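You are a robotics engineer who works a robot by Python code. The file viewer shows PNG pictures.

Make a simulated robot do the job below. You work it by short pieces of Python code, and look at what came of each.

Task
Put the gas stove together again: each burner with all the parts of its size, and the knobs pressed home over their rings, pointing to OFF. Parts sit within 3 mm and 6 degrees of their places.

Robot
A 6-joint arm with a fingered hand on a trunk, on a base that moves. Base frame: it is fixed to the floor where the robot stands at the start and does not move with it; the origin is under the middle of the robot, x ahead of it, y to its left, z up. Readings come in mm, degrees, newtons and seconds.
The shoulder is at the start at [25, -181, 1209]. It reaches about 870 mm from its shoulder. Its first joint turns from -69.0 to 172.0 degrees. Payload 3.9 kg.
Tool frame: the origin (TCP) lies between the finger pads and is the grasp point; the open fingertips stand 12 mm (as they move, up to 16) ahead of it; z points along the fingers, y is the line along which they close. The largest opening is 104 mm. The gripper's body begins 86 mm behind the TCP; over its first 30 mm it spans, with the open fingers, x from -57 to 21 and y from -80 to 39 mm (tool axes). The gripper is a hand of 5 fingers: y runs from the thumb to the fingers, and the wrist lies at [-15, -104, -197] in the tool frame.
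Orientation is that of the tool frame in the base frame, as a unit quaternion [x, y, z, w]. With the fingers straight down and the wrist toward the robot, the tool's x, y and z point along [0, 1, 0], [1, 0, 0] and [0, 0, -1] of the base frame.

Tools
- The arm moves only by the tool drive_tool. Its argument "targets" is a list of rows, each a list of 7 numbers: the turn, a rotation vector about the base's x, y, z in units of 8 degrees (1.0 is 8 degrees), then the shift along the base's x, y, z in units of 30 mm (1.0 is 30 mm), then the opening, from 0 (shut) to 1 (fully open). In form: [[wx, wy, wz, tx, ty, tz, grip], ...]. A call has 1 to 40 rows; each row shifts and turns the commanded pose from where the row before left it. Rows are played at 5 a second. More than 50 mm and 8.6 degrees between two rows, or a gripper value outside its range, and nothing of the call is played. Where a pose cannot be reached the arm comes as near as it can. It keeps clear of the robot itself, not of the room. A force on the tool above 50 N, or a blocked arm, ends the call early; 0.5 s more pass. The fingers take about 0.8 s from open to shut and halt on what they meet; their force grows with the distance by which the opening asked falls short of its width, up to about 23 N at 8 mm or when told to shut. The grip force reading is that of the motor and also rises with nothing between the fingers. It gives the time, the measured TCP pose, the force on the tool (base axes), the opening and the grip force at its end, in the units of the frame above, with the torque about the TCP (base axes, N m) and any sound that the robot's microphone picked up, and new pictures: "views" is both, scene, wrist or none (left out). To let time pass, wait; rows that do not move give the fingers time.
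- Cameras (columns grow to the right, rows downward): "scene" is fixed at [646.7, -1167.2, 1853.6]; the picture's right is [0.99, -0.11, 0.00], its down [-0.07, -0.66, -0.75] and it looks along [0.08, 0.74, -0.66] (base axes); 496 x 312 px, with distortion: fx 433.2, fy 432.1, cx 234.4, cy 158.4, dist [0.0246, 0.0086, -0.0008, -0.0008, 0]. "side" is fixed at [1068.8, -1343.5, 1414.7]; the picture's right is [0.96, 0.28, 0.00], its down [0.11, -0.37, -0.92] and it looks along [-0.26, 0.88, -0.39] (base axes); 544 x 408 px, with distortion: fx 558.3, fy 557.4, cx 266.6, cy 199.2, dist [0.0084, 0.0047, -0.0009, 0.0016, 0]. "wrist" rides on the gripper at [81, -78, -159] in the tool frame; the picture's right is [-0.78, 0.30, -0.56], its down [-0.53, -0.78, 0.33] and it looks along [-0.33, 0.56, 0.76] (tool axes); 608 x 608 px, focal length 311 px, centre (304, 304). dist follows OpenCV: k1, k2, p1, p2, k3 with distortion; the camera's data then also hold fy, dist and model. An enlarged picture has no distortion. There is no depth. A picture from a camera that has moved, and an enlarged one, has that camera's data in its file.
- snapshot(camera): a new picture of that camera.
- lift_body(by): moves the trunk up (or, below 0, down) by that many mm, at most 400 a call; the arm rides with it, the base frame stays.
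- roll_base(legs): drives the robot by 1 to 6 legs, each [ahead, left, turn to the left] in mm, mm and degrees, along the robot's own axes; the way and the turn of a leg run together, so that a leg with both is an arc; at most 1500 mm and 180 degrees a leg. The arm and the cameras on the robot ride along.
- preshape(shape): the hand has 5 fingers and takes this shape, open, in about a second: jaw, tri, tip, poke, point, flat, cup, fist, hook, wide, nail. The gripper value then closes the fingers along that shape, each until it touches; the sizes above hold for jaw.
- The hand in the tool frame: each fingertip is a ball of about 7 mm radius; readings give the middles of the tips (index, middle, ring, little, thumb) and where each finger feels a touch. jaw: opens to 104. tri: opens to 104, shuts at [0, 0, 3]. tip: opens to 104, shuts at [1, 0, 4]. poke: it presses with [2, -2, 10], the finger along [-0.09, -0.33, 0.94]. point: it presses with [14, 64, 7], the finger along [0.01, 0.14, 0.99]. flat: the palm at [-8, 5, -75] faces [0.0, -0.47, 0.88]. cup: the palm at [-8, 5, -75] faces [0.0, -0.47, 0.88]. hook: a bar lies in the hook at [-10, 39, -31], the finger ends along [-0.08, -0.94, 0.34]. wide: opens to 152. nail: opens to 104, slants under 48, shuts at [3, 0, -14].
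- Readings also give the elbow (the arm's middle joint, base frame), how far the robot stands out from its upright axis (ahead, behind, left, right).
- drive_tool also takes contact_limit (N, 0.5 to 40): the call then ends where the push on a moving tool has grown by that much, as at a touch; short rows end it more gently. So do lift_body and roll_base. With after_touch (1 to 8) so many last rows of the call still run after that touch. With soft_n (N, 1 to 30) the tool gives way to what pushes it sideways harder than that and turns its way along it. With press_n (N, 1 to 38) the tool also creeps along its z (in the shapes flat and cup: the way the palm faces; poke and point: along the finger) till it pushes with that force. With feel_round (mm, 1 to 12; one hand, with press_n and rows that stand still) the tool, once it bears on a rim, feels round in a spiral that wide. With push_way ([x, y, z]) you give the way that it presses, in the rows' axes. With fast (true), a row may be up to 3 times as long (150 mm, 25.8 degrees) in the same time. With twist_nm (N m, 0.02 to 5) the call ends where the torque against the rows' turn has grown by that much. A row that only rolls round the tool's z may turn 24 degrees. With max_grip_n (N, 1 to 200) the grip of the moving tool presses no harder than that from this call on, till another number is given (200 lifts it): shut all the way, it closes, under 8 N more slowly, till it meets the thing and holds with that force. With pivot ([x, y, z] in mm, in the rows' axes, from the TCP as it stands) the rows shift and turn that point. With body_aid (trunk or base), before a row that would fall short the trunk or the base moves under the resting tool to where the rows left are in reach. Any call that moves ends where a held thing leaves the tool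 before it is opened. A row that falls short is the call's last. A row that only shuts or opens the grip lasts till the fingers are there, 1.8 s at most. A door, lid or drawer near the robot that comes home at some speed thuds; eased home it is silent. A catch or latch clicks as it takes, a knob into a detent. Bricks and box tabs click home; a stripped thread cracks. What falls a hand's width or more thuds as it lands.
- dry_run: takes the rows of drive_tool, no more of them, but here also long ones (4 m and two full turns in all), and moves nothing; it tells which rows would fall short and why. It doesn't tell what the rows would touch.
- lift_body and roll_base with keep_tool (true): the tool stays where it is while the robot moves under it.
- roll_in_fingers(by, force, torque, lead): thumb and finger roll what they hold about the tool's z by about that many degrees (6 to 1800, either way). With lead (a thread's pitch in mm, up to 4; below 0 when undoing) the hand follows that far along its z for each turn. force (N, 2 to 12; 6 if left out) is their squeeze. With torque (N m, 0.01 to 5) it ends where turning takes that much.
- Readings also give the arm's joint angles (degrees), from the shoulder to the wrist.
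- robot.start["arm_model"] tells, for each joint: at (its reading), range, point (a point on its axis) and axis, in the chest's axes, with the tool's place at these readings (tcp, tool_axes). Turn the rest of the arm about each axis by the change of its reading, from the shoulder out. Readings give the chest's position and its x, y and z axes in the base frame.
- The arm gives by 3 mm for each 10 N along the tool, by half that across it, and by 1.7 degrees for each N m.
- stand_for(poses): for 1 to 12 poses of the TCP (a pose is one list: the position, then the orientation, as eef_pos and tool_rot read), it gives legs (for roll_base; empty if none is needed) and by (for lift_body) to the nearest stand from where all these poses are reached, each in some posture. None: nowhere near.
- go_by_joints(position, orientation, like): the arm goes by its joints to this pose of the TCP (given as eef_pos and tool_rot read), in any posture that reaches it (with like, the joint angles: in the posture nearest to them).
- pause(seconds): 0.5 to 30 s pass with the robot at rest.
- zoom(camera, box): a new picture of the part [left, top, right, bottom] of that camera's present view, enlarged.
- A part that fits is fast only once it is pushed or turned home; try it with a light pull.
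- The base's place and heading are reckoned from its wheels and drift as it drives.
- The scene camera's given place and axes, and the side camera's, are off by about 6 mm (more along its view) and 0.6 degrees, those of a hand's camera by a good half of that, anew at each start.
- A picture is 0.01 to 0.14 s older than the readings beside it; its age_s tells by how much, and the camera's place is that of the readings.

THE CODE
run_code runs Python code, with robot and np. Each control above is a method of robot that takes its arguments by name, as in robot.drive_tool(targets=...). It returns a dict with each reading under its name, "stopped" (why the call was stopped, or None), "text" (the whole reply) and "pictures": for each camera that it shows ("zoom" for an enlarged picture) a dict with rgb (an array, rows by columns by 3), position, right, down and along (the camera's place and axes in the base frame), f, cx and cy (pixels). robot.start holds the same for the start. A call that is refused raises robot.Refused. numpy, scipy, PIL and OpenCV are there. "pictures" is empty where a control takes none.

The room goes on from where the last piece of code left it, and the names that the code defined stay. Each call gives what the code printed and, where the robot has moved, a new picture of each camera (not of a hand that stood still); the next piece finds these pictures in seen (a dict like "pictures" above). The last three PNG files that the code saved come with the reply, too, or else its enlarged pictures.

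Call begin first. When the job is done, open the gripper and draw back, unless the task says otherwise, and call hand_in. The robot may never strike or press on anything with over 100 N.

Request:
begin()

```text
The code runs in /workdir/runs/start0.
time_s: 0.0
eef_pos: [475.1, -327.0, 1063.5]
tool_rot: [0.707, 0.707, 0.002, 0.0]
wrist_force: [0.8, 0.0, 0.0]
moment: [0.0, 0.01, 0.03]
finger_gap: 103.5
grasp_force: 0.1
shape: jaw
fingertips: [[6.8, 58.7, 2.6], [-11.0, 58.7, 3.7], [-28.1, 58.1, 0.6], [-42.7, 57.3, -18.7], [-0.2, -58.9, 1.4]]
joint angles: [37.2, 34.0, 0.0, 125.4, 38.5, -115.8, 21.1]
elbow: [203.9, -366.8, 999.2]
trunk travel left (down, up): [-314.0, 143.0]
robot x, y, heading: [0.0, -2.3, 0.1]
stands out: [552.0, 284.0, 284.0, 444.0]
chest position: [-13.0, -3.4, 1210.0]
chest axes: [[0.9984, 0.0002, -0.0563], [0.0, 1.0, 0.0031], [0.0563, -0.0031, 0.9984]]
at 0 s; pictures: scene, wrist, side
```

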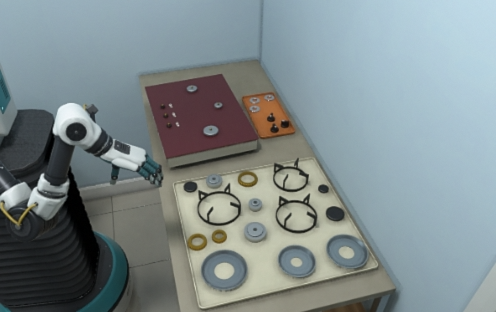

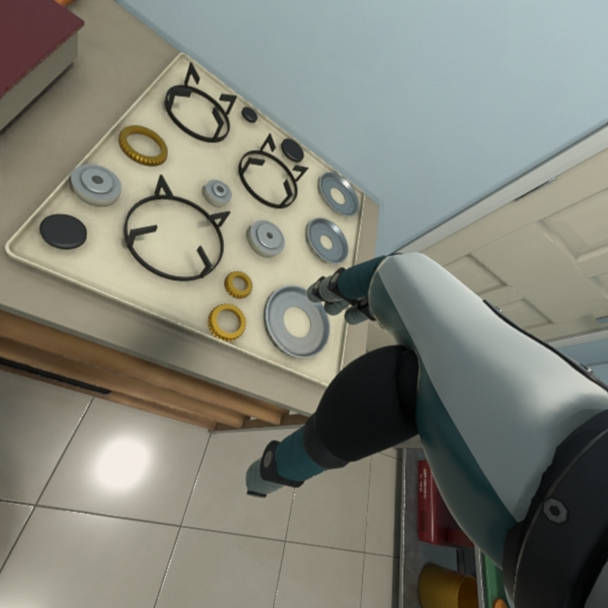

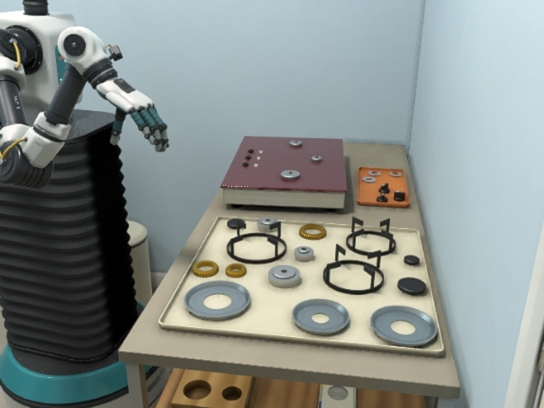

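```python
import json, os
from PIL import Image
print(robot.start.keys())
print(robot.start['arm_model'])
print({k:{kk:vv for kk,vv in v.items() if kk!='rgb'} for k,v in robot.start['pictures'].items()})
def save(p,name):
    Image.fromarray(p['rgb']).save(name)
z1=robot.zoom(camera='side',box=[210,120,420,220])
z2=robot.zoom(camera='side',box=[150,200,450,370])
z3=robot.zoom(camera='scene',box=[135,60,305,175])
for i,z in enumerate([z1,z2,z3]):
    p=z['pictures']['zoom']; print(p['rgb'].shape,{kk:vv for kk,vv in p.items() if kk!='rgb'}); save(p,f'z{i}.png')
```

```text
dict_keys(['stopped', 'text', 'time_s', 'eef_pos', 'tool_rot', 'wrist_force', 'moment', 'finger_gap', 'grasp_force', 'shape', 'fingertips', 'joint angles', 'elbow', 'trunk travel left (down, up)', 'robot x, y, heading', 'stands out', 'chest position', 'chest axes', 'pictures', 'arm_model'])
{'at': [37.24, 34.05, 0.0, 125.45, 38.48, -115.82, 21.13], 'range': [[-66.0, 170.0], [-23.0, 147.0], [0.0, 0.0], [2.0, 144.0], [-164.0, 164.0], [-115.0, 115.0], [-172.0, 172.0]], 'point': [[38.5, -107.9, 1.3], [38.5, -177.6, 1.6], [88.3, -233.4, -63.7], [228.4, -363.5, -197.8], [289.0, -345.4, -118.5], [379.5, -335.5, 76.4], [415.2, -335.6, 34.5]], 'axis': [[-0.0002, -1.0, 0.0031], [-0.7953, -0.0017, -0.6062], [0.0, 0.0, 0.0], [-0.3395, -0.8271, 0.4479], [0.3567, 0.3274, 0.875], [0.2757, -0.9318, 0.2362], [0.6481, -0.0012, -0.7615]], 'slides': [False, False, False, False, False, False, False], 'tcp': [495.4, -320.9, -114.3], 'tool_axes': [[-0.0013, 1.0, -0.0027], [0.9982, 0.0015, 0.0593], [0.0593, -0.0027, -0.9982]]}
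{'scene': {'position': array([  646.7, -1167.2,  1853.6]), 'right': array([ 0.9942, -0.1078,  0.    ]), 'down': array([-0.0715, -0.6589, -0.7488]), 'along': array([ 0.0807,  0.7444, -0.6628]), 'f': 433.2, 'cx': 234.4, 'cy': 158.4, 'fy': 432.1, 'dist': array([ 0.0246,  0.0086, -0.0008, -0.0008,  0.    ]), 'model': 'radial', 'age_s': 0.064}, 'wrist': {'position': array([ 397. , -247.7, 1224.1]), 'right': array([ 0.2965, -0.7777,  0.5543]), 'down': array([-0.7757, -0.5346, -0.3353]), 'along': array([ 0.557 , -0.3305, -0.7618]), 'f': 311.4, 'cx': 304.0, 'cy': 304.0, 'age_s': 0.077}, 'side': {'position': array([ 1068.8, -1343.5,  1414.7]), 'right': array([0.9586, 0.2849, 0.    ]), 'down': array([ 0.111 , -0.3735, -0.9209]), 'along': array([-0.2624,  0.8828, -0.3897]), 'f': 558.3, 'cx': 266.6, 'cy': 199.2, 'fy': 557.4, 'dist': array([ 0.0084,  0.0047, -0.0009,  0.0016,  0.    ]), 'model': 'radial', 'age_s': 0.094}}
(410, 544, 3) {'position': array([ 1068.8, -1343.5,  1414.7]), 'right': array([0.9586, 0.2849, 0.    ]), 'down': array([ 0.111 , -0.3735, -0.9209]), 'along': array([-0.2624,  0.8828, -0.3897]), 'f': 1447.9, 'cx': 146.8, 'cy': 280.5, 'age_s': 0.094}
(410, 544, 3) {'position': array([ 1068.8, -1343.5,  1414.7]), 'right': array([0.9586, 0.2849, 0.    ]), 'down': array([ 0.111 , -0.3735, -0.9209]), 'along': array([-0.2624,  0.8828, -0.3897]), 'f': 1013.5, 'cx': 211.8, 'cy': 48.6, 'age_s': 0.094}
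(312, 496, 3) {'position': array([  646.7, -1167.2,  1853.6]), 'right': array([ 0.9942, -0.1078,  0.    ]), 'down': array([-0.0715, -0.6589, -0.7488]), 'along': array([ 0.0807,  0.7444, -0.6628]), 'f': 1172.5, 'cx': 286.6, 'cy': 266.4, 'age_s': 0.064}
at 0 s; pictures: z0.png, z1.png, z2.png
```

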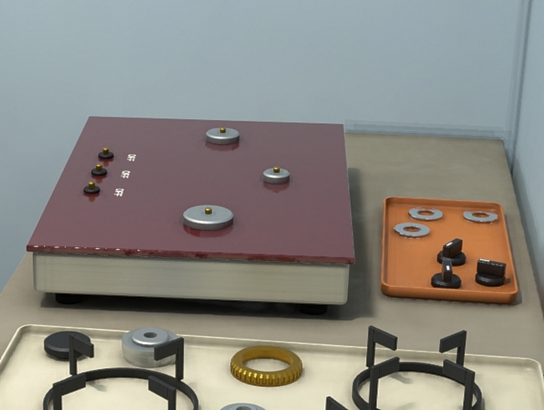

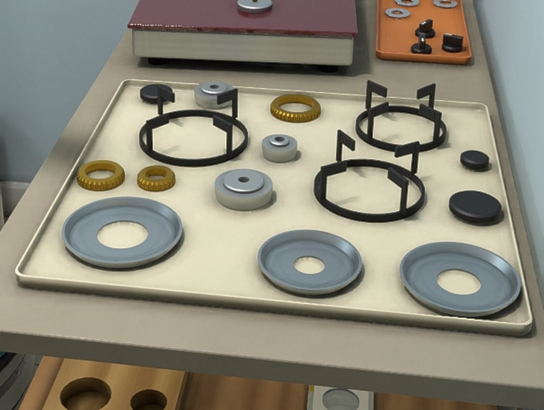

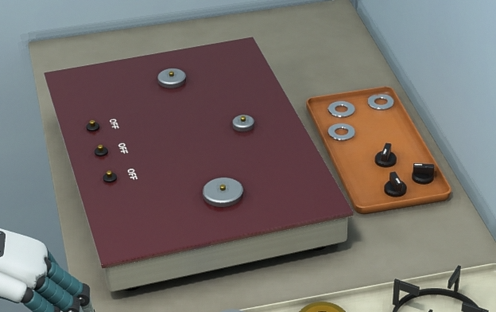

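```python
def zs(cam,box,name,scale=2):
    z=robot.zoom(camera=cam,box=box)
    p=z['pictures']['zoom']
    im=Image.fromarray(p['rgb']); im=im.resize((im.width*scale,im.height*scale),Image.BICUBIC); im.save(name)
    return p
a=zs('side',[230,130,330,190],'z0.png')
b=zs('side',[345,160,425,210],'z1.png')
c=zs('side',[185,210,330,300],'z2.png')
```

```text
at 0 s; pictures: z0.png, z1.png, z2.png
```

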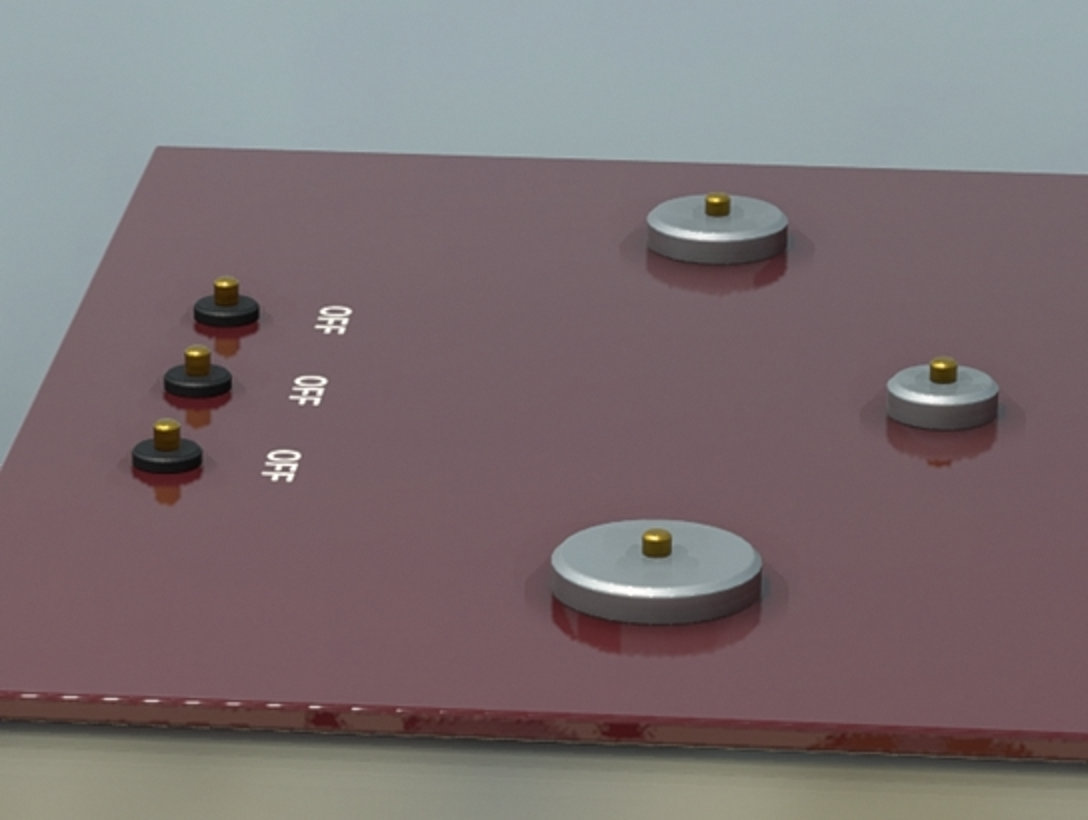

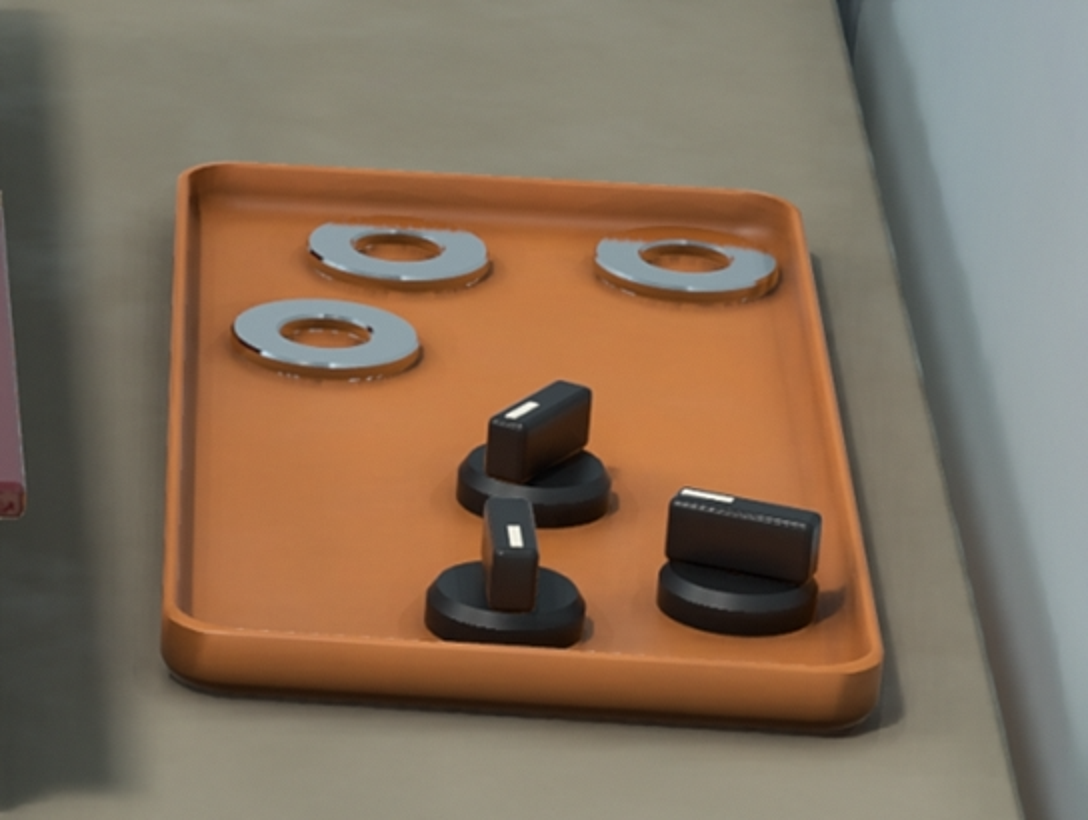

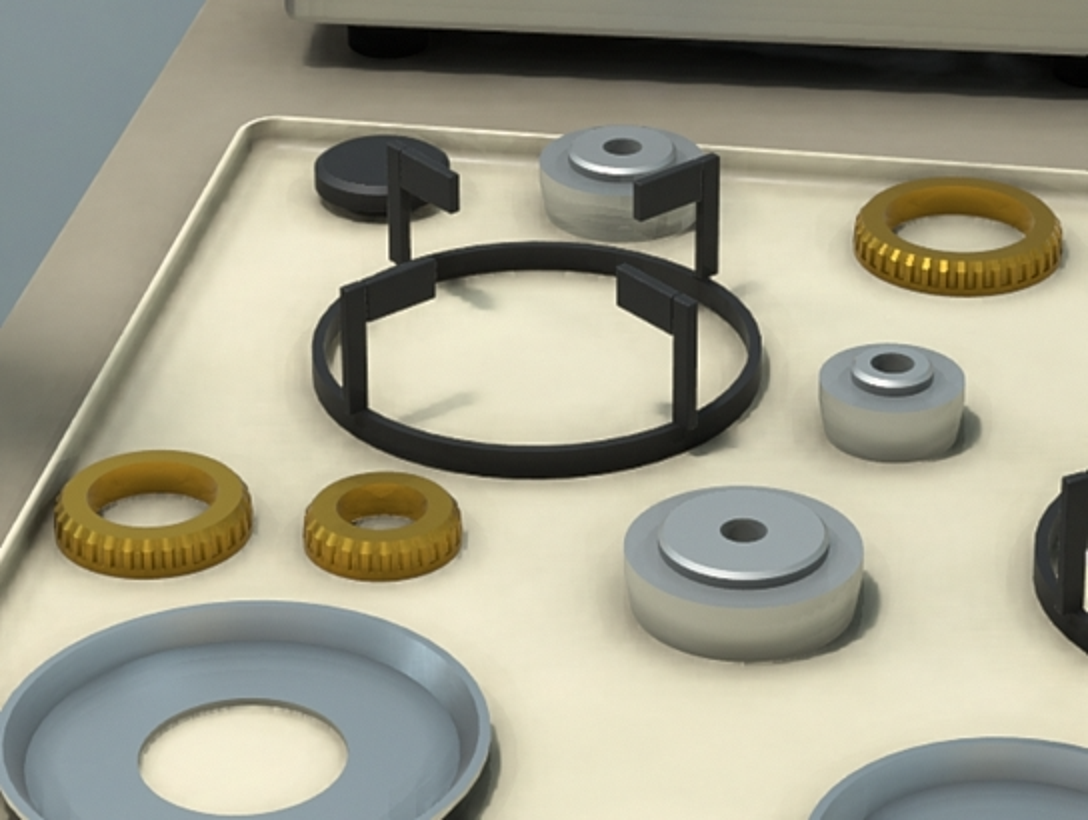

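```python
a=zs('wrist',[20,110,240,300],'z0.png')
b=zs('wrist',[150,50,370,270],'z1.png')
c=zs('wrist',[190,200,350,360],'z2.png')
```

```text
at 0 s; pictures: z0.png, z1.png, z2.png
```

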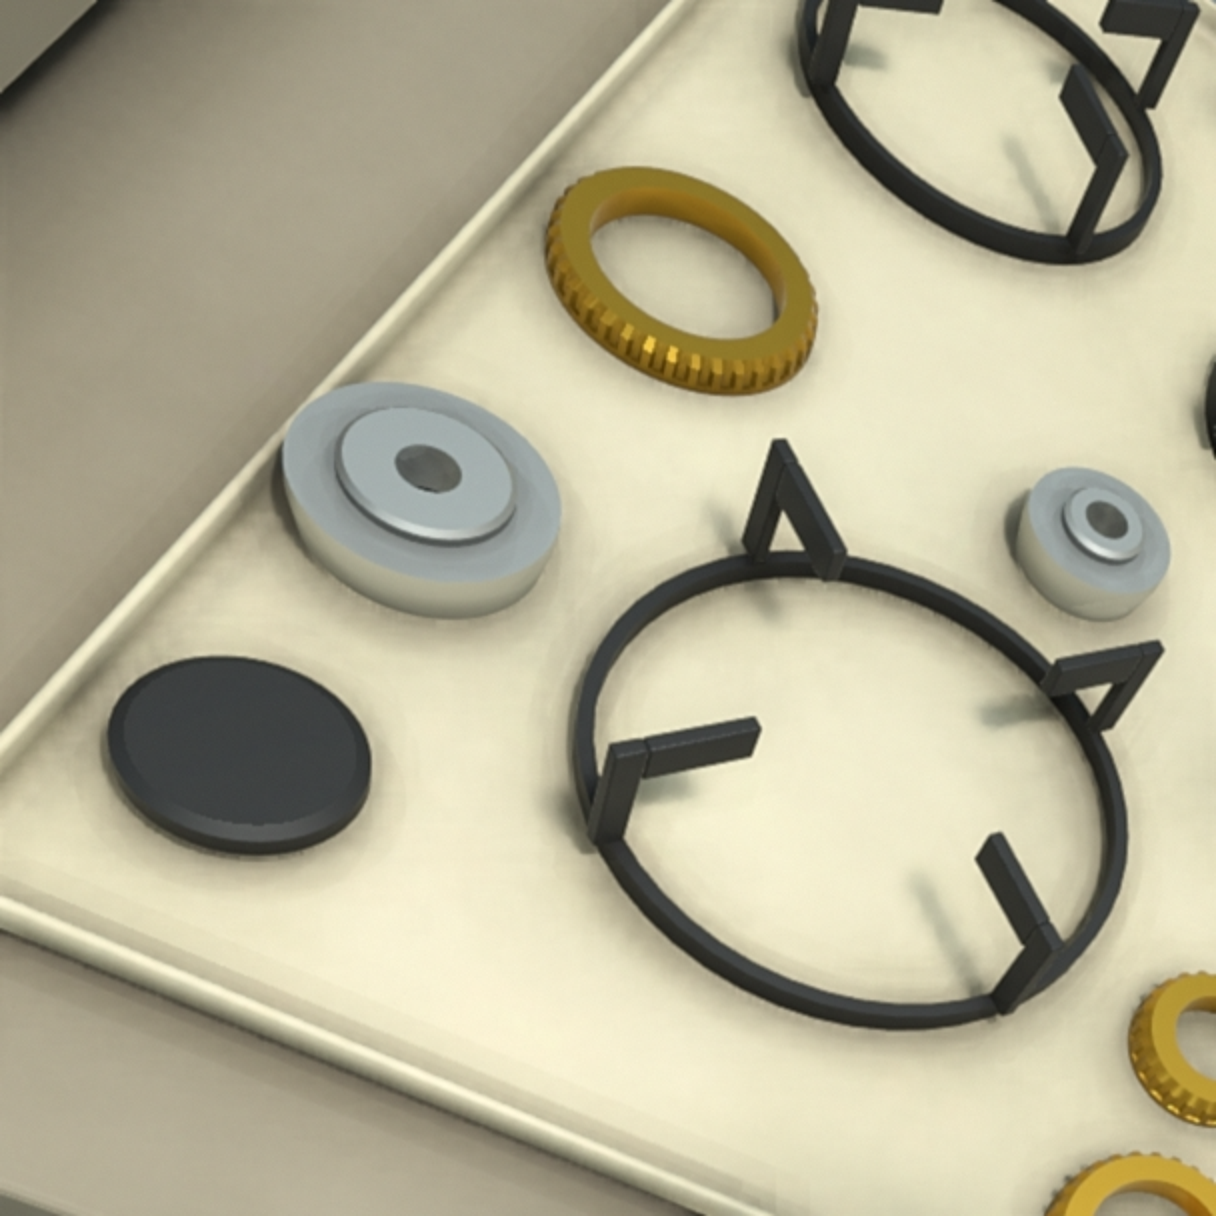

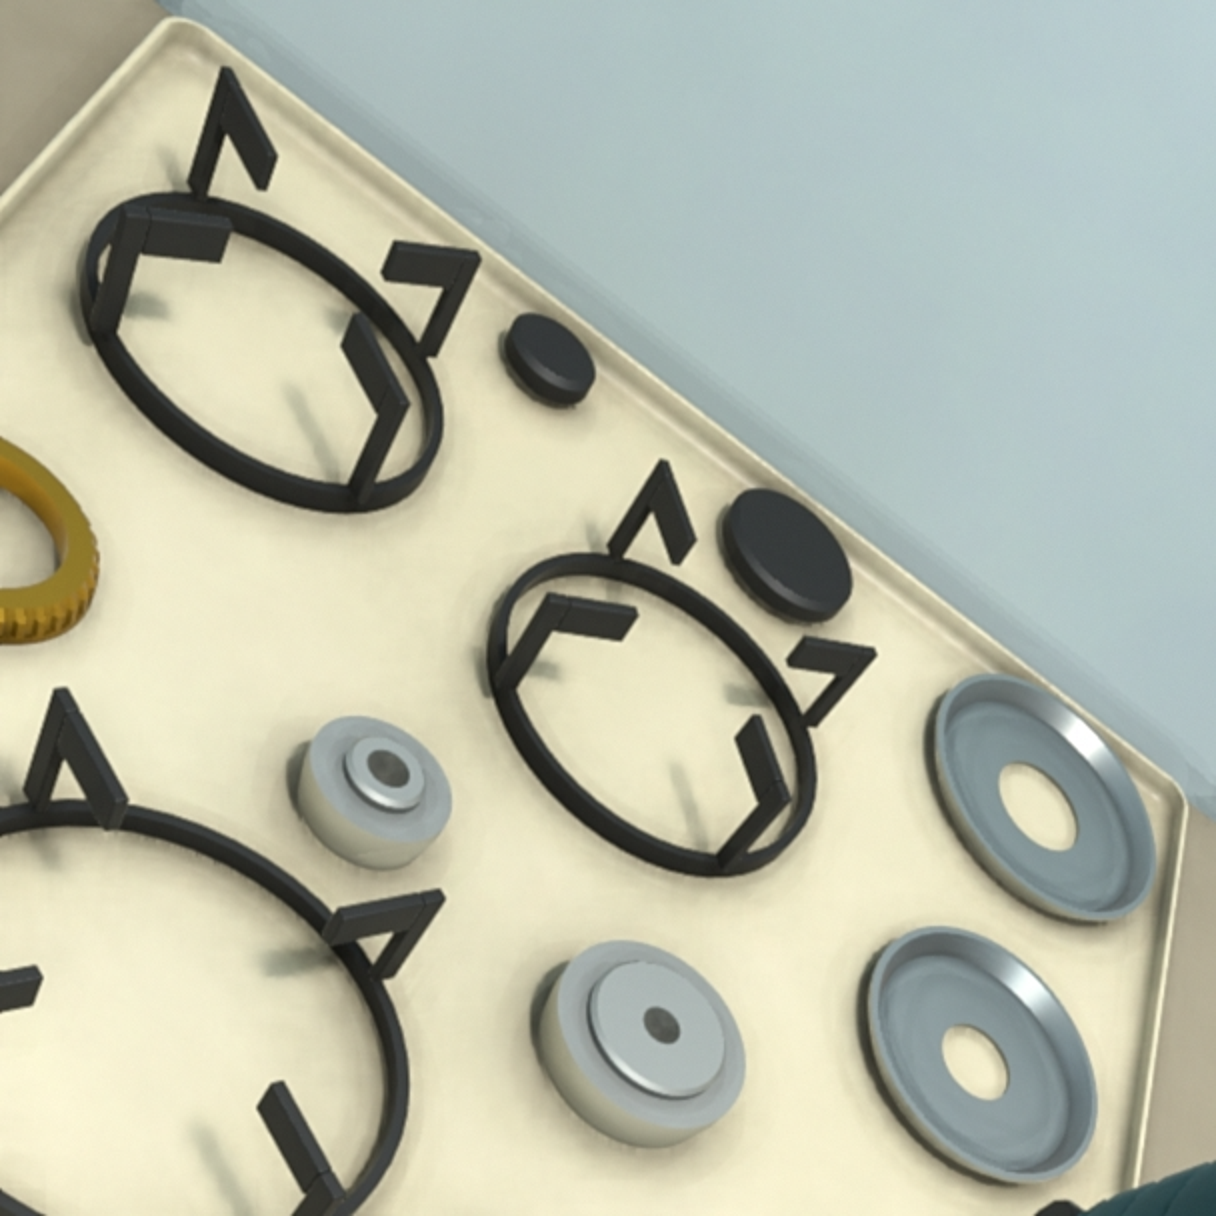

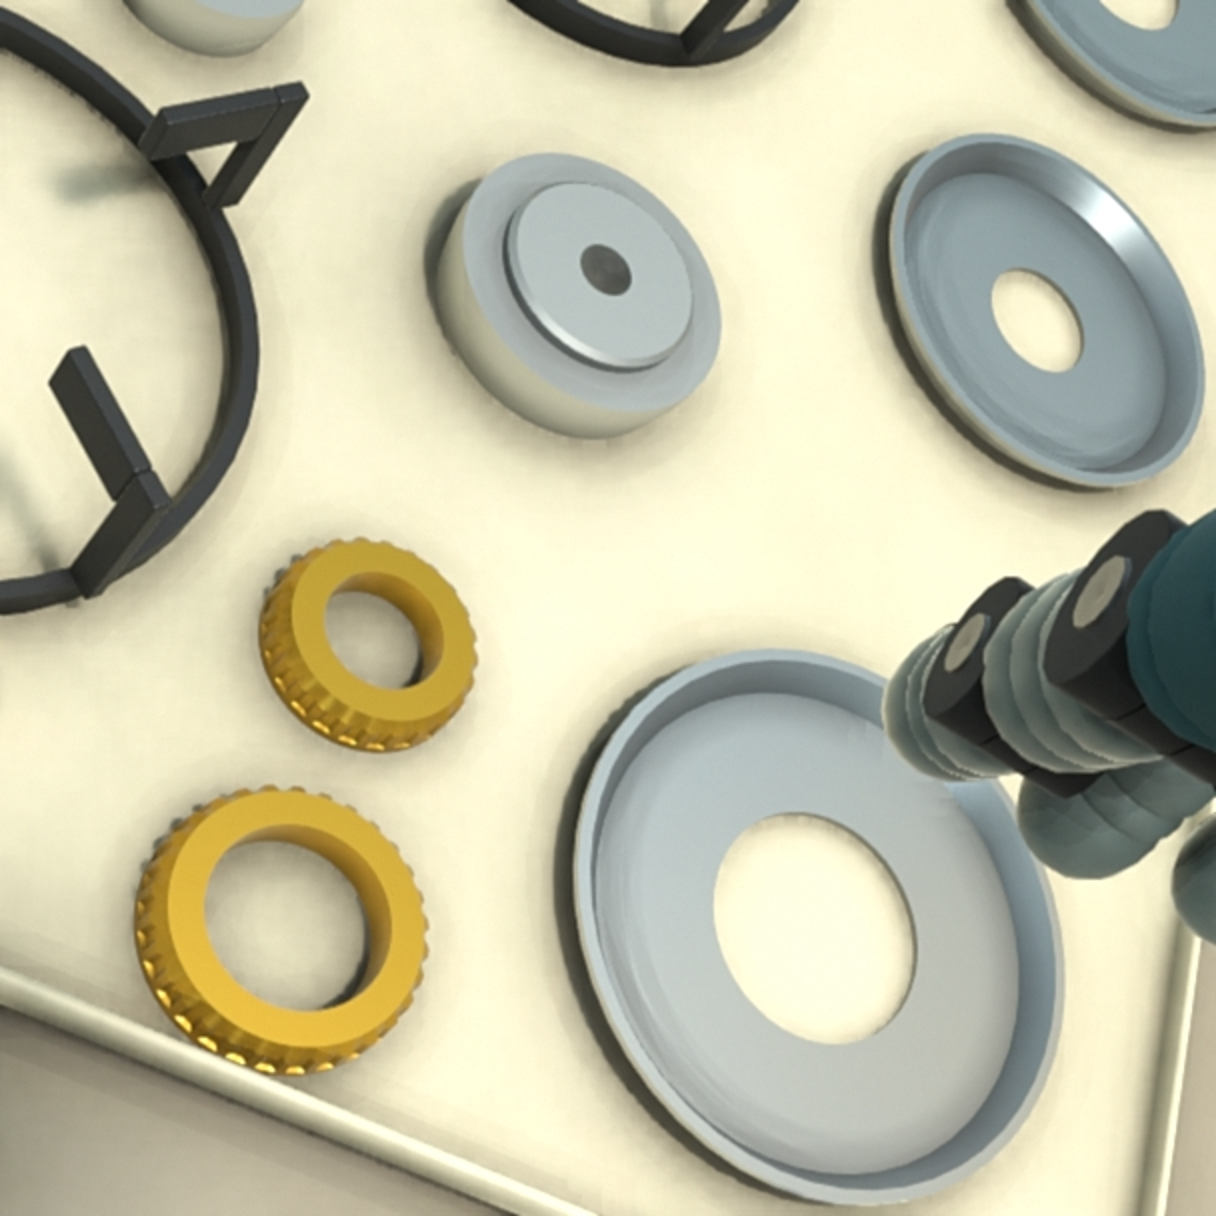

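```python
import cv2, time
from scipy.spatial.transform import Rotation as Rot
from scipy.optimize import least_squares
np.set_printoptions(precision=2,suppress=True,linewidth=160)
def camR(p): return np.array([p['right'],p['down'],p['along']],float)
def Kd(p):
    K=np.array([[p['f'],0,p['cx']],[0,p.get('fy',p['f']),p['cy']],[0,0,1.]])
    return K,np.array(p.get('dist',np.zeros(5)),float)
def proj(p,X):
    X=np.atleast_2d(np.array(X,float)); c=(X-np.array(p['position']))@camR(p).T
    K,d=Kd(p)
    x=c[:,0]/c[:,2]; y=c[:,1]/c[:,2]; r2=x*x+y*y
    k=1+d[0]*r2+d[1]*r2*r2+d[4]*r2**3
    xd=x*k+2*d[2]*x*y+d[3]*(r2+2*x*x); yd=y*k+d[2]*(r2+2*y*y)+2*d[3]*x*y
    return np.c_[K[0,0]*xd+K[0,2],K[1,1]*yd+K[1,2]]
def ray(p,uv):
    K,d=Kd(p); uv=np.array(uv,float).reshape(-1,1,2)
    n=cv2.undistortPoints(uv,K,d).reshape(-1,2)
    v=np.c_[n,np.ones(len(n))]@camR(p)
    return v/np.linalg.norm(v,axis=1,keepdims=True)
def onz(p,uv,z):
    v=ray(p,uv); o=np.array(p['position'],float)
    return (o+v*((z-o[2])/v[:,2])[:,None]).squeeze()
def tri(obs):
    A=np.zeros((3,3)); b=np.zeros(3); L=[]
    for p,uv in obs:
        v=ray(p,uv)[0]; o=np.array(p['position'],float); M=np.eye(3)-np.outer(v,v); A+=M; b+=M@o; L.append((M,o))
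    X=np.linalg.solve(A,b)
    return X,[round(float(np.linalg.norm(M@(X-o))),1) for M,o in L]
S=robot.start['pictures']
sc,sd,wr=S['scene'],S['side'],S['wrist']
for n,a,b,c in [('bowlL',(224,271),(217.5,301.5),(297,322)),('bowlS',(296.5,262),(320.5,318),(326,242)),('bowlM',(346.5,252),(403,328),(337.5,195)),
  ('capM',(190,186),(236,223),(63,231)),('bodyM',(213.5,178.5),(268,221),(97.5,180)),('bodyL',(255.5,229),(284,270),(269.5,235.5)),('bodyS',(255.5,202),(304,249.5),(220,189)),('capS',(323,188),(412,259),(250,114.5)),('capL',(335.5,213),(411.5,285),(292,150))]:
    print(n,tri([(sc,a),(sd,b),(wr,c)]))
for n,a,b in [('L',(211,129),(290.5,173)),('S',(218.5,103.5),(316.8,156.5)),('M',(192.5,87),(296,141)),('k1',(171,122),(245.3,162)),('k2',(168,113.5),(248,155.5)),('k3',(165,105),(250.8,149))]:
    print(n,tri([(sc,a),(sd,b)]))
```

```text
bowlL (array([ 692.04, -441.83,  772.13]), [3.0, 4.4, 6.7])
bowlS (array([ 907.7 , -437.74,  773.58]), [3.7, 2.3, 6.0])
bowlM (array([1065.22, -420.73,  773.83]), [4.7, 0.8, 4.2])
capM (array([606.72, -85.2 , 776.52]), [1.1, 4.5, 4.8])
bodyM (array([692.01, -71.45, 789.45]), [0.8, 2.9, 3.0])
bodyL (array([ 801.72, -318.1 ,  795.78]), [3.4, 3.3, 6.2])
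bodyS (array([ 820.39, -203.19,  792.32]), [2.5, 1.6, 4.1])
capS (array([1065.01, -156.05,  781.54]), [4.1, 2.2, 4.8])
capL (array([1072.64, -271.15,  780.49]), [4.9, 0.5, 5.2])
L (array([700.1 , 136.02, 851.94]), [1.6, 1.6])
S (array([742.46, 302.44, 852.49]), [2.2, 2.2])
M (array([642.25, 434.33, 855.63]), [2.8, 2.8])
k1 (array([547.82, 186.83, 856.04]), [2.1, 2.1])
k2 (array([536.85, 243.78, 857.09]), [1.1, 1.1])
k3 (array([525.53, 303.71, 858.31]), [0.1, 0.1])
at 0 s; pictures: none, as the robot has not moved
```

```python
print('table side',onz(sd,[(119,349),(459,388),(405,145),(218,195)],765))
print('table scene',onz(sc,[(139,76),(260,60),(394,290),(181,311),(160,180)],765))
print('table wrist',onz(wr,[(0,310),(320,419),(378,205)],765))
print('tray',onz(sc,[(173,181),(314,157),(379,266),(198,308)],778))
print('stove',onz(sc,[(145,86),(222,74),(258,139),(169,158)],842))
print('otray',onz(sc,[(241,97),(274,93),(295,132),(259,137)],778))
print('rings',onz(sc,[(252,99.5),(252,108),(267,97)],770))
print('knobs',onz(sc,[(271,119),(275,129),(285,125)],775))
def Rdown(yaw=0):
    R0=np.array([[0,1,0],[1,0,0],[0,0,-1.]]).T
    return Rot.from_euler('z',yaw,degrees=True).as_matrix()@R0
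def quat(R): return Rot.from_matrix(R).as_quat().tolist()
for P in [(1070,-156,775),(1065,-420,775),(692,-442,775),(960,330,772),(642,434,850),(540,240,850)]:
    for yaw in [0]:
        r=robot.stand_for(poses=[list(P)+quat(Rdown(yaw))])
        print(P,yaw,r['text'])
```

```text
table side [[ 573.14 -622.78  765.  ]
 [1165.4  -551.63  765.  ]
 [ 990.88  796.94  765.  ]
 [ 480.3   117.61  765.  ]]
table scene [[ 387.39  701.3   765.  ]
 [ 990.68  794.8   765.  ]
 [1165.   -549.35  765.  ]
 [ 568.53 -549.61  765.  ]
 [ 501.45  -32.34  765.  ]]
table wrist [[ 485.57 -100.99  765.  ]
 [ 550.06 -551.87  765.  ]
 [1163.57 -550.58  765.  ]]
tray [[ 548.89  -55.95  778.  ]
 [1075.93   16.42  778.  ]
 [1145.74 -476.57  778.  ]
 [ 614.95 -553.31  778.  ]]
stove [[436.01 482.24 842.  ]
 [776.4  547.62 842.  ]
 [868.69  67.75 842.  ]
 [540.99  -4.14 842.  ]]
otray [[ 851.59  449.25  778.  ]
 [1003.56  465.38  778.  ]
 [1037.31  174.15  778.  ]
 [ 888.55  157.96  778.  ]]
rings [[899.47 436.08 770.  ]
 [890.38 370.76 770.  ]
 [969.22 448.65 770.  ]]
knobs [[ 957.26  275.65  775.  ]
 [ 961.75  206.2   775.  ]
 [1007.42  228.33  775.  ]]
(1070, -156, 775) 0 legs: [[225.0, -300.0, 0.0], [0.0, 0.0, 60.0]]
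by: -300.0
(1065, -420, 775) 0 legs: [[225.0, -300.0, 0.0], [0.0, 0.0, 30.0]]
by: -300.0
(692, -442, 775) 0 legs: [[75.0, -75.0, 0.0]]
by: -100.0
(960, 330, 772) 0 legs: [[150.0, 75.0, 0.0], [0.0, 0.0, 60.0]]
by: -300.0
(642, 434, 850) 0 legs: [[75.0, 75.0, 0.0], [0.0, 0.0, 60.0]]
by: -100.0
(540, 240, 850) 0 legs: [[-75.0, 0.0, 0.0], [0.0, 0.0, 30.0]]
by: -100.0
at 0 s; pictures: scene, wrist, side
```

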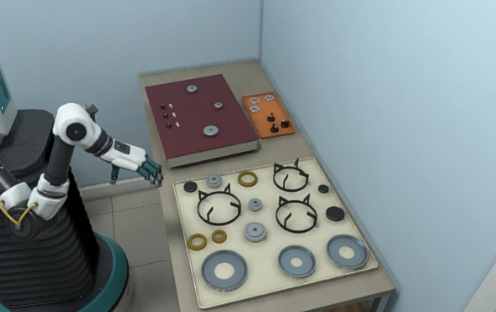

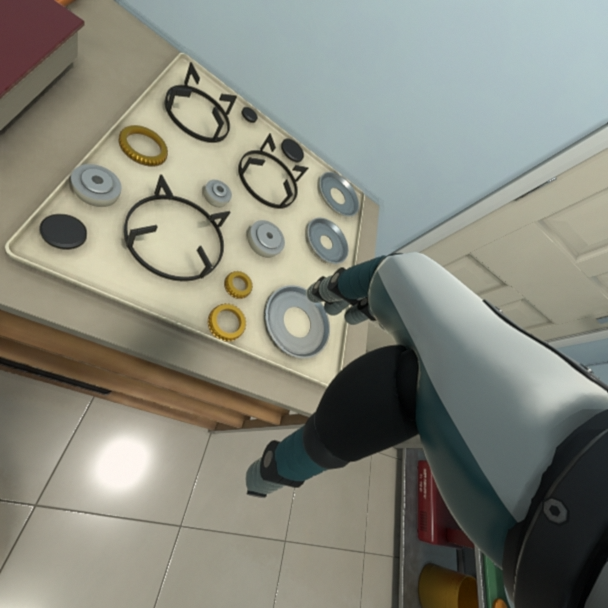

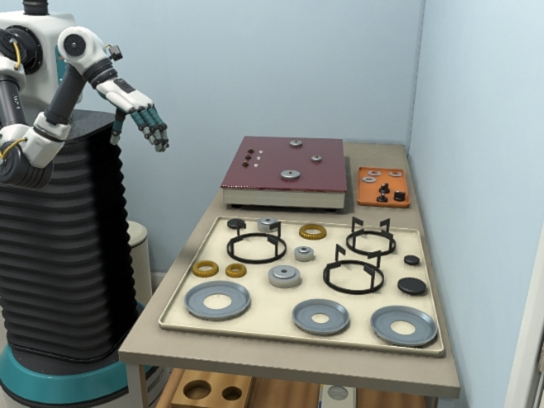

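```python
AM=robot.start['arm_model']
JI=[0,1,3,4,5,6]
at=np.array(AM['at']); pts=np.array(AM['point']); axs=np.array(AM['axis']); rng=np.array(AM['range'])
tcp0=np.array(AM['tcp']); TA0=np.array(AM['tool_axes']).T
def fk(q,allpts=False):
    R=np.eye(3); t=np.zeros(3); P=[]
    for i in JI:
        P.append(R@pts[i]+t)
        a=axs[i]/np.linalg.norm(axs[i])
        Ri=Rot.from_rotvec(a*np.radians(q[i]-at[i])).as_matrix()
        t=t+R@(pts[i]-Ri@pts[i]); R=R@Ri
    if allpts: return R@tcp0+t,R@TA0,np.array(P)
    return R@tcp0+t,R@TA0
def chest(r): return np.array(r['chest position']),np.array(r['chest axes']).T
r=robot.start
cp,cR=chest(r); p,R=fk(r['joint angles']); print(cp+cR@p, r['eef_pos'])
LOG=[]
def show(r):
    print('t',r['time_s'],'pos',r['eef_pos'],'q',r['tool_rot'],'F',r['wrist_force'],'gap',r['finger_gap'],'gf',r['grasp_force'],'stop',r['stopped'])
def showb(r):
    print('J',r['joint angles'],'elbow',r['elbow'],'trunk',r['trunk travel left (down, up)'],'base',r['robot x, y, heading'],'out',r['stands out'],'chest',r['chest position'],r['chest axes'])
r=robot.lift_body(by=-100,keep_tool=True); print(r['text'])
```

```text
[ 475.26 -323.58 1066.41] [475.1, -327.0, 1063.5]
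time_s: 0.9
eef_pos: [475.5, -329.1, 1064.2]
tool_rot: [0.706, 0.708, 0.004, 0.0]
wrist_force: [0.8, 0.5, -0.7]
moment: [0.03, -0.04, 0.04]
finger_gap: 103.5
grasp_force: 0.1
shape: jaw
fingertips: [[6.8, 58.7, 2.6], [-11.0, 58.7, 3.7], [-28.1, 58.1, 0.6], [-42.7, 57.3, -18.7], [-0.2, -58.9, 1.4]]
joint angles: [37.6, 35.4, 0.0, 126.0, 40.1, -115.5, 22.3]
elbow: [202.4, -373.1, 997.3]
out of reach, approached as far as the arm can: row 1
trunk travel left (down, up): [-308.0, 149.0]
robot x, y, heading: [0.0, -2.3, 0.1]
stands out: [551.0, 284.0, 284.0, 451.0]
chest position: [-12.9, -3.3, 1204.9]
chest axes: [[0.9982, 0.0002, -0.0601], [0.0, 1.0, 0.0031], [0.0601, -0.0031, 0.9982]]
at 1 s; pictures: scene, wrist, side
```

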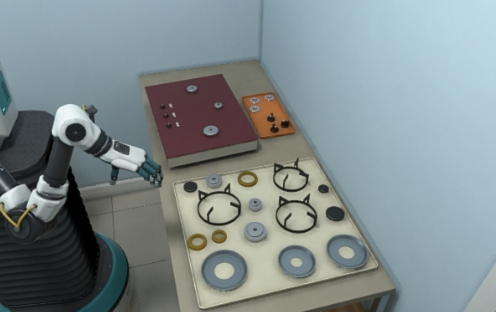

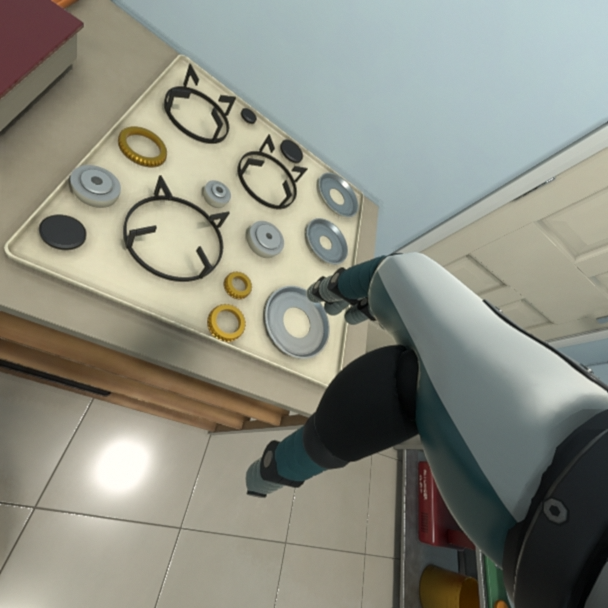

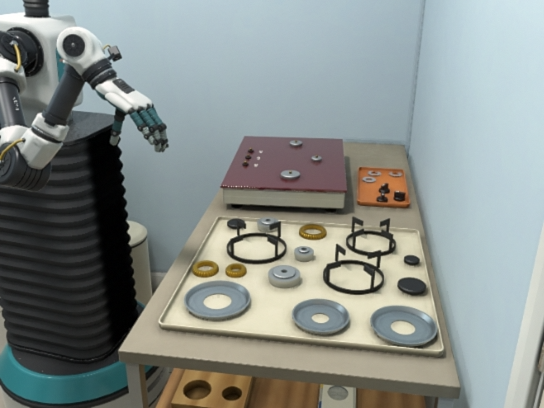

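```python
TR=[]
for rr in [robot.start,r]: TR.append((rr['trunk travel left (down, up)'],rr['chest position'],rr['chest axes']))
r=robot.lift_body(by=-90); show(r); showb(r); TR.append((r['trunk travel left (down, up)'],r['chest position'],r['chest axes']))
def ik(p,R,cp,cR,q0,iters=60):
    pc=cR.T@(np.array(p,float)-cp); Rc=cR.T@R
    q=np.array(q0,float).copy()
    for it in range(iters):
        Rr=np.eye(3); t=np.zeros(3); P=[];A=[]
        for i in JI:
            a=axs[i]/np.linalg.norm(axs[i])
            P.append(Rr@pts[i]+t); A.append(Rr@a)
            Ri=cv2.Rodrigues(a*np.radians(q[i]-at[i]))[0]
            t=t+Rr@(pts[i]-Ri@pts[i]); Rr=Rr@Ri
        pp=Rr@tcp0+t; RR=Rr@TA0
        e=np.r_[pc-pp,300*cv2.Rodrigues(Rc@RR.T)[0].ravel()]
        if np.linalg.norm(e)<0.3: break
        P=np.array(P);A=np.array(A)
        J=np.vstack([np.cross(A,pp-P).T,300*A.T])
        dq=np.linalg.solve(J.T@J+100*np.eye(6),J.T@e)
        m=np.abs(dq).max()
        if m>0.4: dq*=0.4/m
        q[JI]+=np.degrees(dq)
        q=np.clip(q,rng[:,0],rng[:,1])
    return q,np.linalg.norm(e)
cp,cR=chest(r)
print(ik(r['eef_pos'],Rot.from_quat(r['tool_rot']).as_matrix(),cp,cR,at))
```

```text
t 2.6 pos [474.9, -329.3, 975.8] q [0.706, 0.708, 0.005, 0.001] F [0.1, -0.1, 0.4] gap 103.5 gf 0.0 stop None
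J [39.1, 44.8, 0.0, 131.8, 49.2, -112.1, 30.6] elbow [192.3, -413.0, 920.4] trunk [-218.0, 239.0] base [0.0, -2.3, 0.1] out [550.0, 284.0, 284.0, 497.0] chest [10.7, -3.4, 1111.8] [[0.9886, 0.0005, -0.1505], [0.0, 1.0, 0.0032], [0.1505, -0.0031, 0.9886]]
(array([  38.69,   45.98,    0.  ,  130.93,   50.  , -110.59,   30.44]), np.float64(0.18994698500867416))
at 3 s; pictures: scene, wrist, side
```

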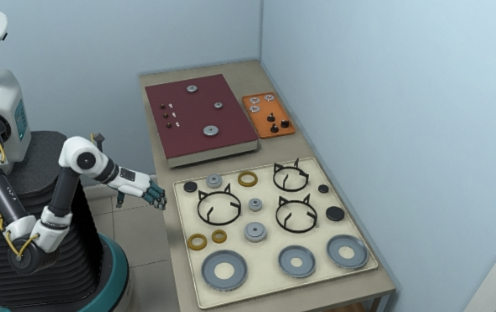

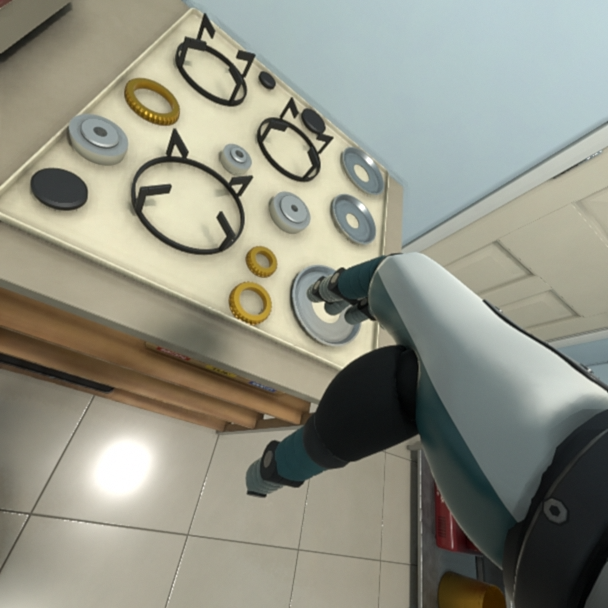

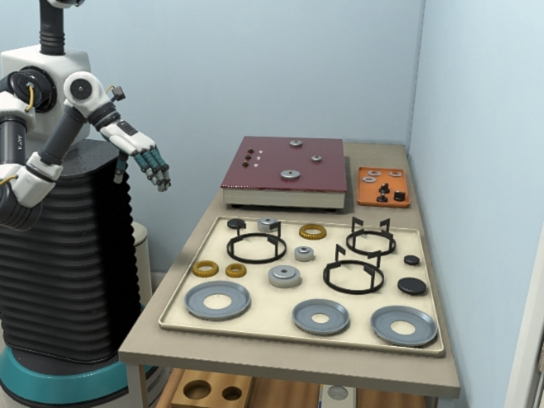

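```python
def chest_model(down):  # down = travel left (negative)
    s=down+314  # mm lowered from start
    pitch=np.radians(3.23+s*0.0565); x=-13+s*0.25; z=1210-s*1.02
    return np.array([x,-3.4,z]),Rot.from_euler('y',pitch).as_matrix()
t0=time.time()
for down in [-218,-20]:
    cp,cR=chest_model(down)
    for z in [775,940]:
        print('down',down,'z',z)
        for x in [900,850,800,750,700,600,500,400]:
            row=[]
            for y in [300,150,0,-150,-300,-450]:
                ok=[]
                for yaw in [-60,-30,0,30,60,90]:
                    q,e=ik((x,y,z),Rdown(yaw),cp,cR,[40,40,0,100,20,-90,20],iters=25)
                    ok.append('#' if e<1 else '.')
                row.append(''.join(ok))
            print(x,' '.join(row))
print(time.time()-t0)
```

```text
down -218 z 775
900 ...... ...... ...... ...... ...... ......
850 ...... ...... ...... ...... ...... ......
800 ...... ...... ...... ...... ...... ......
750 ...... ...... ..#... .###.. .##... ......
700 ...... ...... ...##. #####. ####.. ###...
600 ...... ...... ....## ###### ###### #####.
500 ...... ...... ...... ..###. ###### #####.
400 ...... ...... ...... ...##. ###.## #...##
down -218 z 940
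900 ...... ...... ...... ...... ...... ......
850 ...... ...... ...... ...... ...... ......
800 ...... ...... ...... ...... ...... ......
750 ...... ...... ..##.. .###.. ###... ......
700 ...... ...... ...##. #####. ####.. ###...
600 ...... ...... ....#. .###.. #####. #####.
500 ...... ...... ...... ...... ...##. .####.
400 ...... ...... ...... ...... .....# .....#
down -20 z 775
900 ...... ...... ...... ...... ...... ......
850 ...... ...... ...... ...... ...... ......
800 ...... ...... ..##.. .###.. .##... ......
750 ...... ...... ...##. #####. ####.. ###...
700 ...... ...... ....## #####. #####. ####..
600 ...... ...... ...... ...... ...#.. .###..
500 ...... ...... ...... ...... ...##. ....#.
400 ...... ...... ...... ...... .....# ......
down -20 z 940
900 ...... ...... ...... ...... ...... ......
850 ...... ...... ...... ...... ...... ......
800 ...... ...... ...... ...... ...... ......
750 ...... ...... ..##.. .###.. ###... ......
700 ...... ...... ...##. .##... ####.. ###...
600 ...... ...... ...... ...... ...... ......
500 ...... ...... ...... ...... ...... ......
400 ...... ...... ...... ...... ...##. #...#.
15.594980239868164
at 3 s; pictures: none, as the robot has not moved
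```

```python
AXn={i:axs[i]/np.linalg.norm(axs[i]) for i in JI}
def skew(a): return np.array([[0,-a[2],a[1]],[a[2],0,-a[0]],[-a[1],a[0],0]])
SK={i:skew(AXn[i]) for i in JI}
def bfk(q):
    N=len(q); R=np.tile(np.eye(3),(N,1,1)); t=np.zeros((N,3)); P=[];A=[]
    for i in JI:
        P.append(R@pts[i]+t); A.append(R@AXn[i])
        th=np.radians(q[:,i]-at[i])[:,None,None]; K=SK[i]
        Ri=np.eye(3)+np.sin(th)*K+(1-np.cos(th))*(K@K)
        t=t+np.einsum('nij,nj->ni',R,pts[i]-Ri@pts[i]); R=R@Ri
    return R@tcp0+t,R@TA0,np.stack(P,1),np.stack(A,1)
def bik(p,R,cp,cR,q0,iters=30,lim=True):
    p=np.atleast_2d(p); N=len(p)
    pc=(p-cp)@cR; Rc=cR.T@R
    q=np.tile(np.array(q0,float),(N,1)) if np.ndim(q0)==1 else np.array(q0,float)
    for it in range(iters):
        pp,RR,P,A=bfk(q)
        e=np.c_[pc-pp,300*Rot.from_matrix(Rc@RR.transpose(0,2,1)).as_rotvec()]
        if it==iters-1: break
        J=np.concatenate([np.cross(A,pp[:,None]-P),300*A],2) # N,6j,6
        dq=np.linalg.solve(J@J.transpose(0,2,1)+50*np.eye(6),(J@e[:,:,None]))[:,:,0]
        m=np.abs(dq).max(1,keepdims=True); dq*=np.minimum(1,0.4/np.maximum(m,1e-9))
        q[:,JI]+=np.degrees(dq)
        if lim: q=np.clip(q,rng[:,0],rng[:,1])
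    return q,np.linalg.norm(e,axis=1)
# all branches for a sample pose
cp,cR=chest_model(-314)
rs=np.random.RandomState(0)
for P,yaw in [((500,-300,850),0),((200,-650,850),-60),((500,0,850),30)]:
    q0=rs.uniform(rng[:,0],rng[:,1],(300,7))
    q,e=bik(np.tile(P,(300,1)),np.tile(Rdown(yaw),(300,1,1)),cp,cR,q0,iters=50)
    print(P,yaw,np.unique(np.round(q[e<0.5]),axis=0))
yaws=np.arange(-180,180,30)
t0=time.time()
for down in [-440,-314,-218]:
    cp,cR=chest_model(down)
    xs=np.arange(700,-201,-100); ys=np.arange(200,-901,-100)
    G=np.array([(x,y,w) for x in xs for y in ys for w in yaws])
    Rs=np.array([Rdown(w) for w in G[:,2]])
    ok=np.ones(len(G),bool)
    for z in [775,930]:
        o=np.zeros(len(G),bool)
        for q0 in [[40,40,0,100,20,-90,20],[30,80,0,80,90,-80,40]]:
            q,e=bik(np.c_[G[:,:2],np.full(len(G),z)],Rs,cp,cR,q0,iters=30); o|=e<1
        ok&=o
    ok=ok.reshape(len(xs),len(ys),len(yaws))
    print('down',down); print('     '+' '.join('%-12d'%y for y in ys))
    for i,x in enumerate(xs): print('%4d'%x,' '.join(''.join('#' if o else '.' for o in ok[i,j]) for j in range(len(ys))))
print(time.time()-t0)
```

```text
(500, -300, 850) 0 [[-57. 138.   0. 105. -13. -21. 151.]
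 [ 15.  17.   0. 111.  15. -85.   6.]]
(200, -650, 850) -60 []
(500, 0, 850) 30 []
down -440
     200          100          0            -100         -200         -300         -400         -500         -600         -700         -800         -900        
 700 ............ ............ ............ ............ ............ ............ ............ ............ ............ ............ ............ ............
 600 ............ ............ ............ ......##.... .....##..... .....##..... ............ ............ ............ ............ ............ ............
 500 ............ ............ ........##.. ......####.. ...######... ...######... ...#####.... ....###..... ............ ............ ............ ............
 400 ............ ............ ............ .......###.. ...#.#####.. ...#######.. ...#######.. ..######.... ...####..... ............ ............ ............
 300 ............ ............ ............ ........#... ......####.. ...#######.. ...###..###. ...##...##.. ..##...#.... ...##....... ............ ............
 200 ............ ............ ............ ............ .........#.. ...##.....#. ...##.....## ..#.......## .#.......... ............ ............ ............
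 100 ............ ............ ............ ............ ............ ..##.......# ...#........ ............ ............ ............ ............ ............
   0 ............ ............ ............ ............ ............ ..#......... ............ ............ ............ ............ ............ ............
-100 ............ ............ ............ ............ ............ ............ ............ ............ ............ ............ ............ ............
-200 ............ ............ ............ ............ ............ ............ ............ ............ ............ ............ ............ ............
down -314
     200          100          0            -100         -200         -300         -400         -500         -600         -700         -800         -900        
 700 ............ ............ ............ .....###.... .....###.... .....##..... ............ ............ ............ ............ ............ ............
 600 ............ ............ ........##.. ......####.. ...######... ...######... ...#####.... ....###..... ............ ............ ............ ............
 500 ............ ............ ............ .......#.... ...######... ....#####... ...######... ...######... ...####..... ............ ............ ............
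 400 ............ ............ ............ ............ ......###... ....###.##.. ...##...##.. ..##....##.. .###...#.... ..##..#..... ............ ............
 300 ............ ............ ............ ............ .........#.. ....#.....#. ..........#. ..........#. .........#.. .#.......... ............ ............
 200 ............ ............ ............ ............ ............ ............ ............ ............ ............ ............ ............ ............
 100 ............ ............ ............ ............ ............ ............ ............ ............ ............ ............ ............ ............
   0 ............ ............ ............ ............ ............ ............ ............ ............ ............ ............ ............ ............
-100 ............ ............ ............ ............ ............ ............ ............ ............ ............ ............ ............ ............
-200 ............ ............ ............ ............ ............ ............ ............ ............ ............ ............ ............ ............
down -218
     200          100          0            -100         -200         -300         -400         -500         -600         -700         -800         -900        
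 700 ............ ............ .......##... ....#####... ....#####... ....####.... ....###..... .....#...... ............ ............ ............ ............
 600 ............ ............ ........#... ......##.... ....####.... ....#####... ...######... ...#####.... ...####..... ............ ............ ............
 500 ............ ............ ............ ............ .....#.#.... .......##... ....#####... ...######... ...#####.... ...###...... ............ ............
 400 ............ ............ ............ ............ ........##.. .........#.. ...##....#.. .###........ .##.....#... ..##........ ...###...... ............
 300 ............ ............ ............ ............ ............ ..........#. ............ ............ ............ .#.......... ..#......... ............
 200 ............ ............ ............ ............ ............ ............ ............ ............ ............ ............ ............ ............
 100 ............ ............ ............ ............ ............ ............ ............ ............ ............ ............ ............ ............
   0 ............ ............ ............ ............ ............ ............ ............ ............ ............ ............ ............ ............
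-100 ............ ............ ............ ............ ............ ............ ............ ............ ............ ............ ............ ............
-200 ............ ............ ............ ............ ............ ............ ............ ............ ............ ............ ............ ............
5.535042762756348
at 3 s; pictures: none, as the robot has not moved
```

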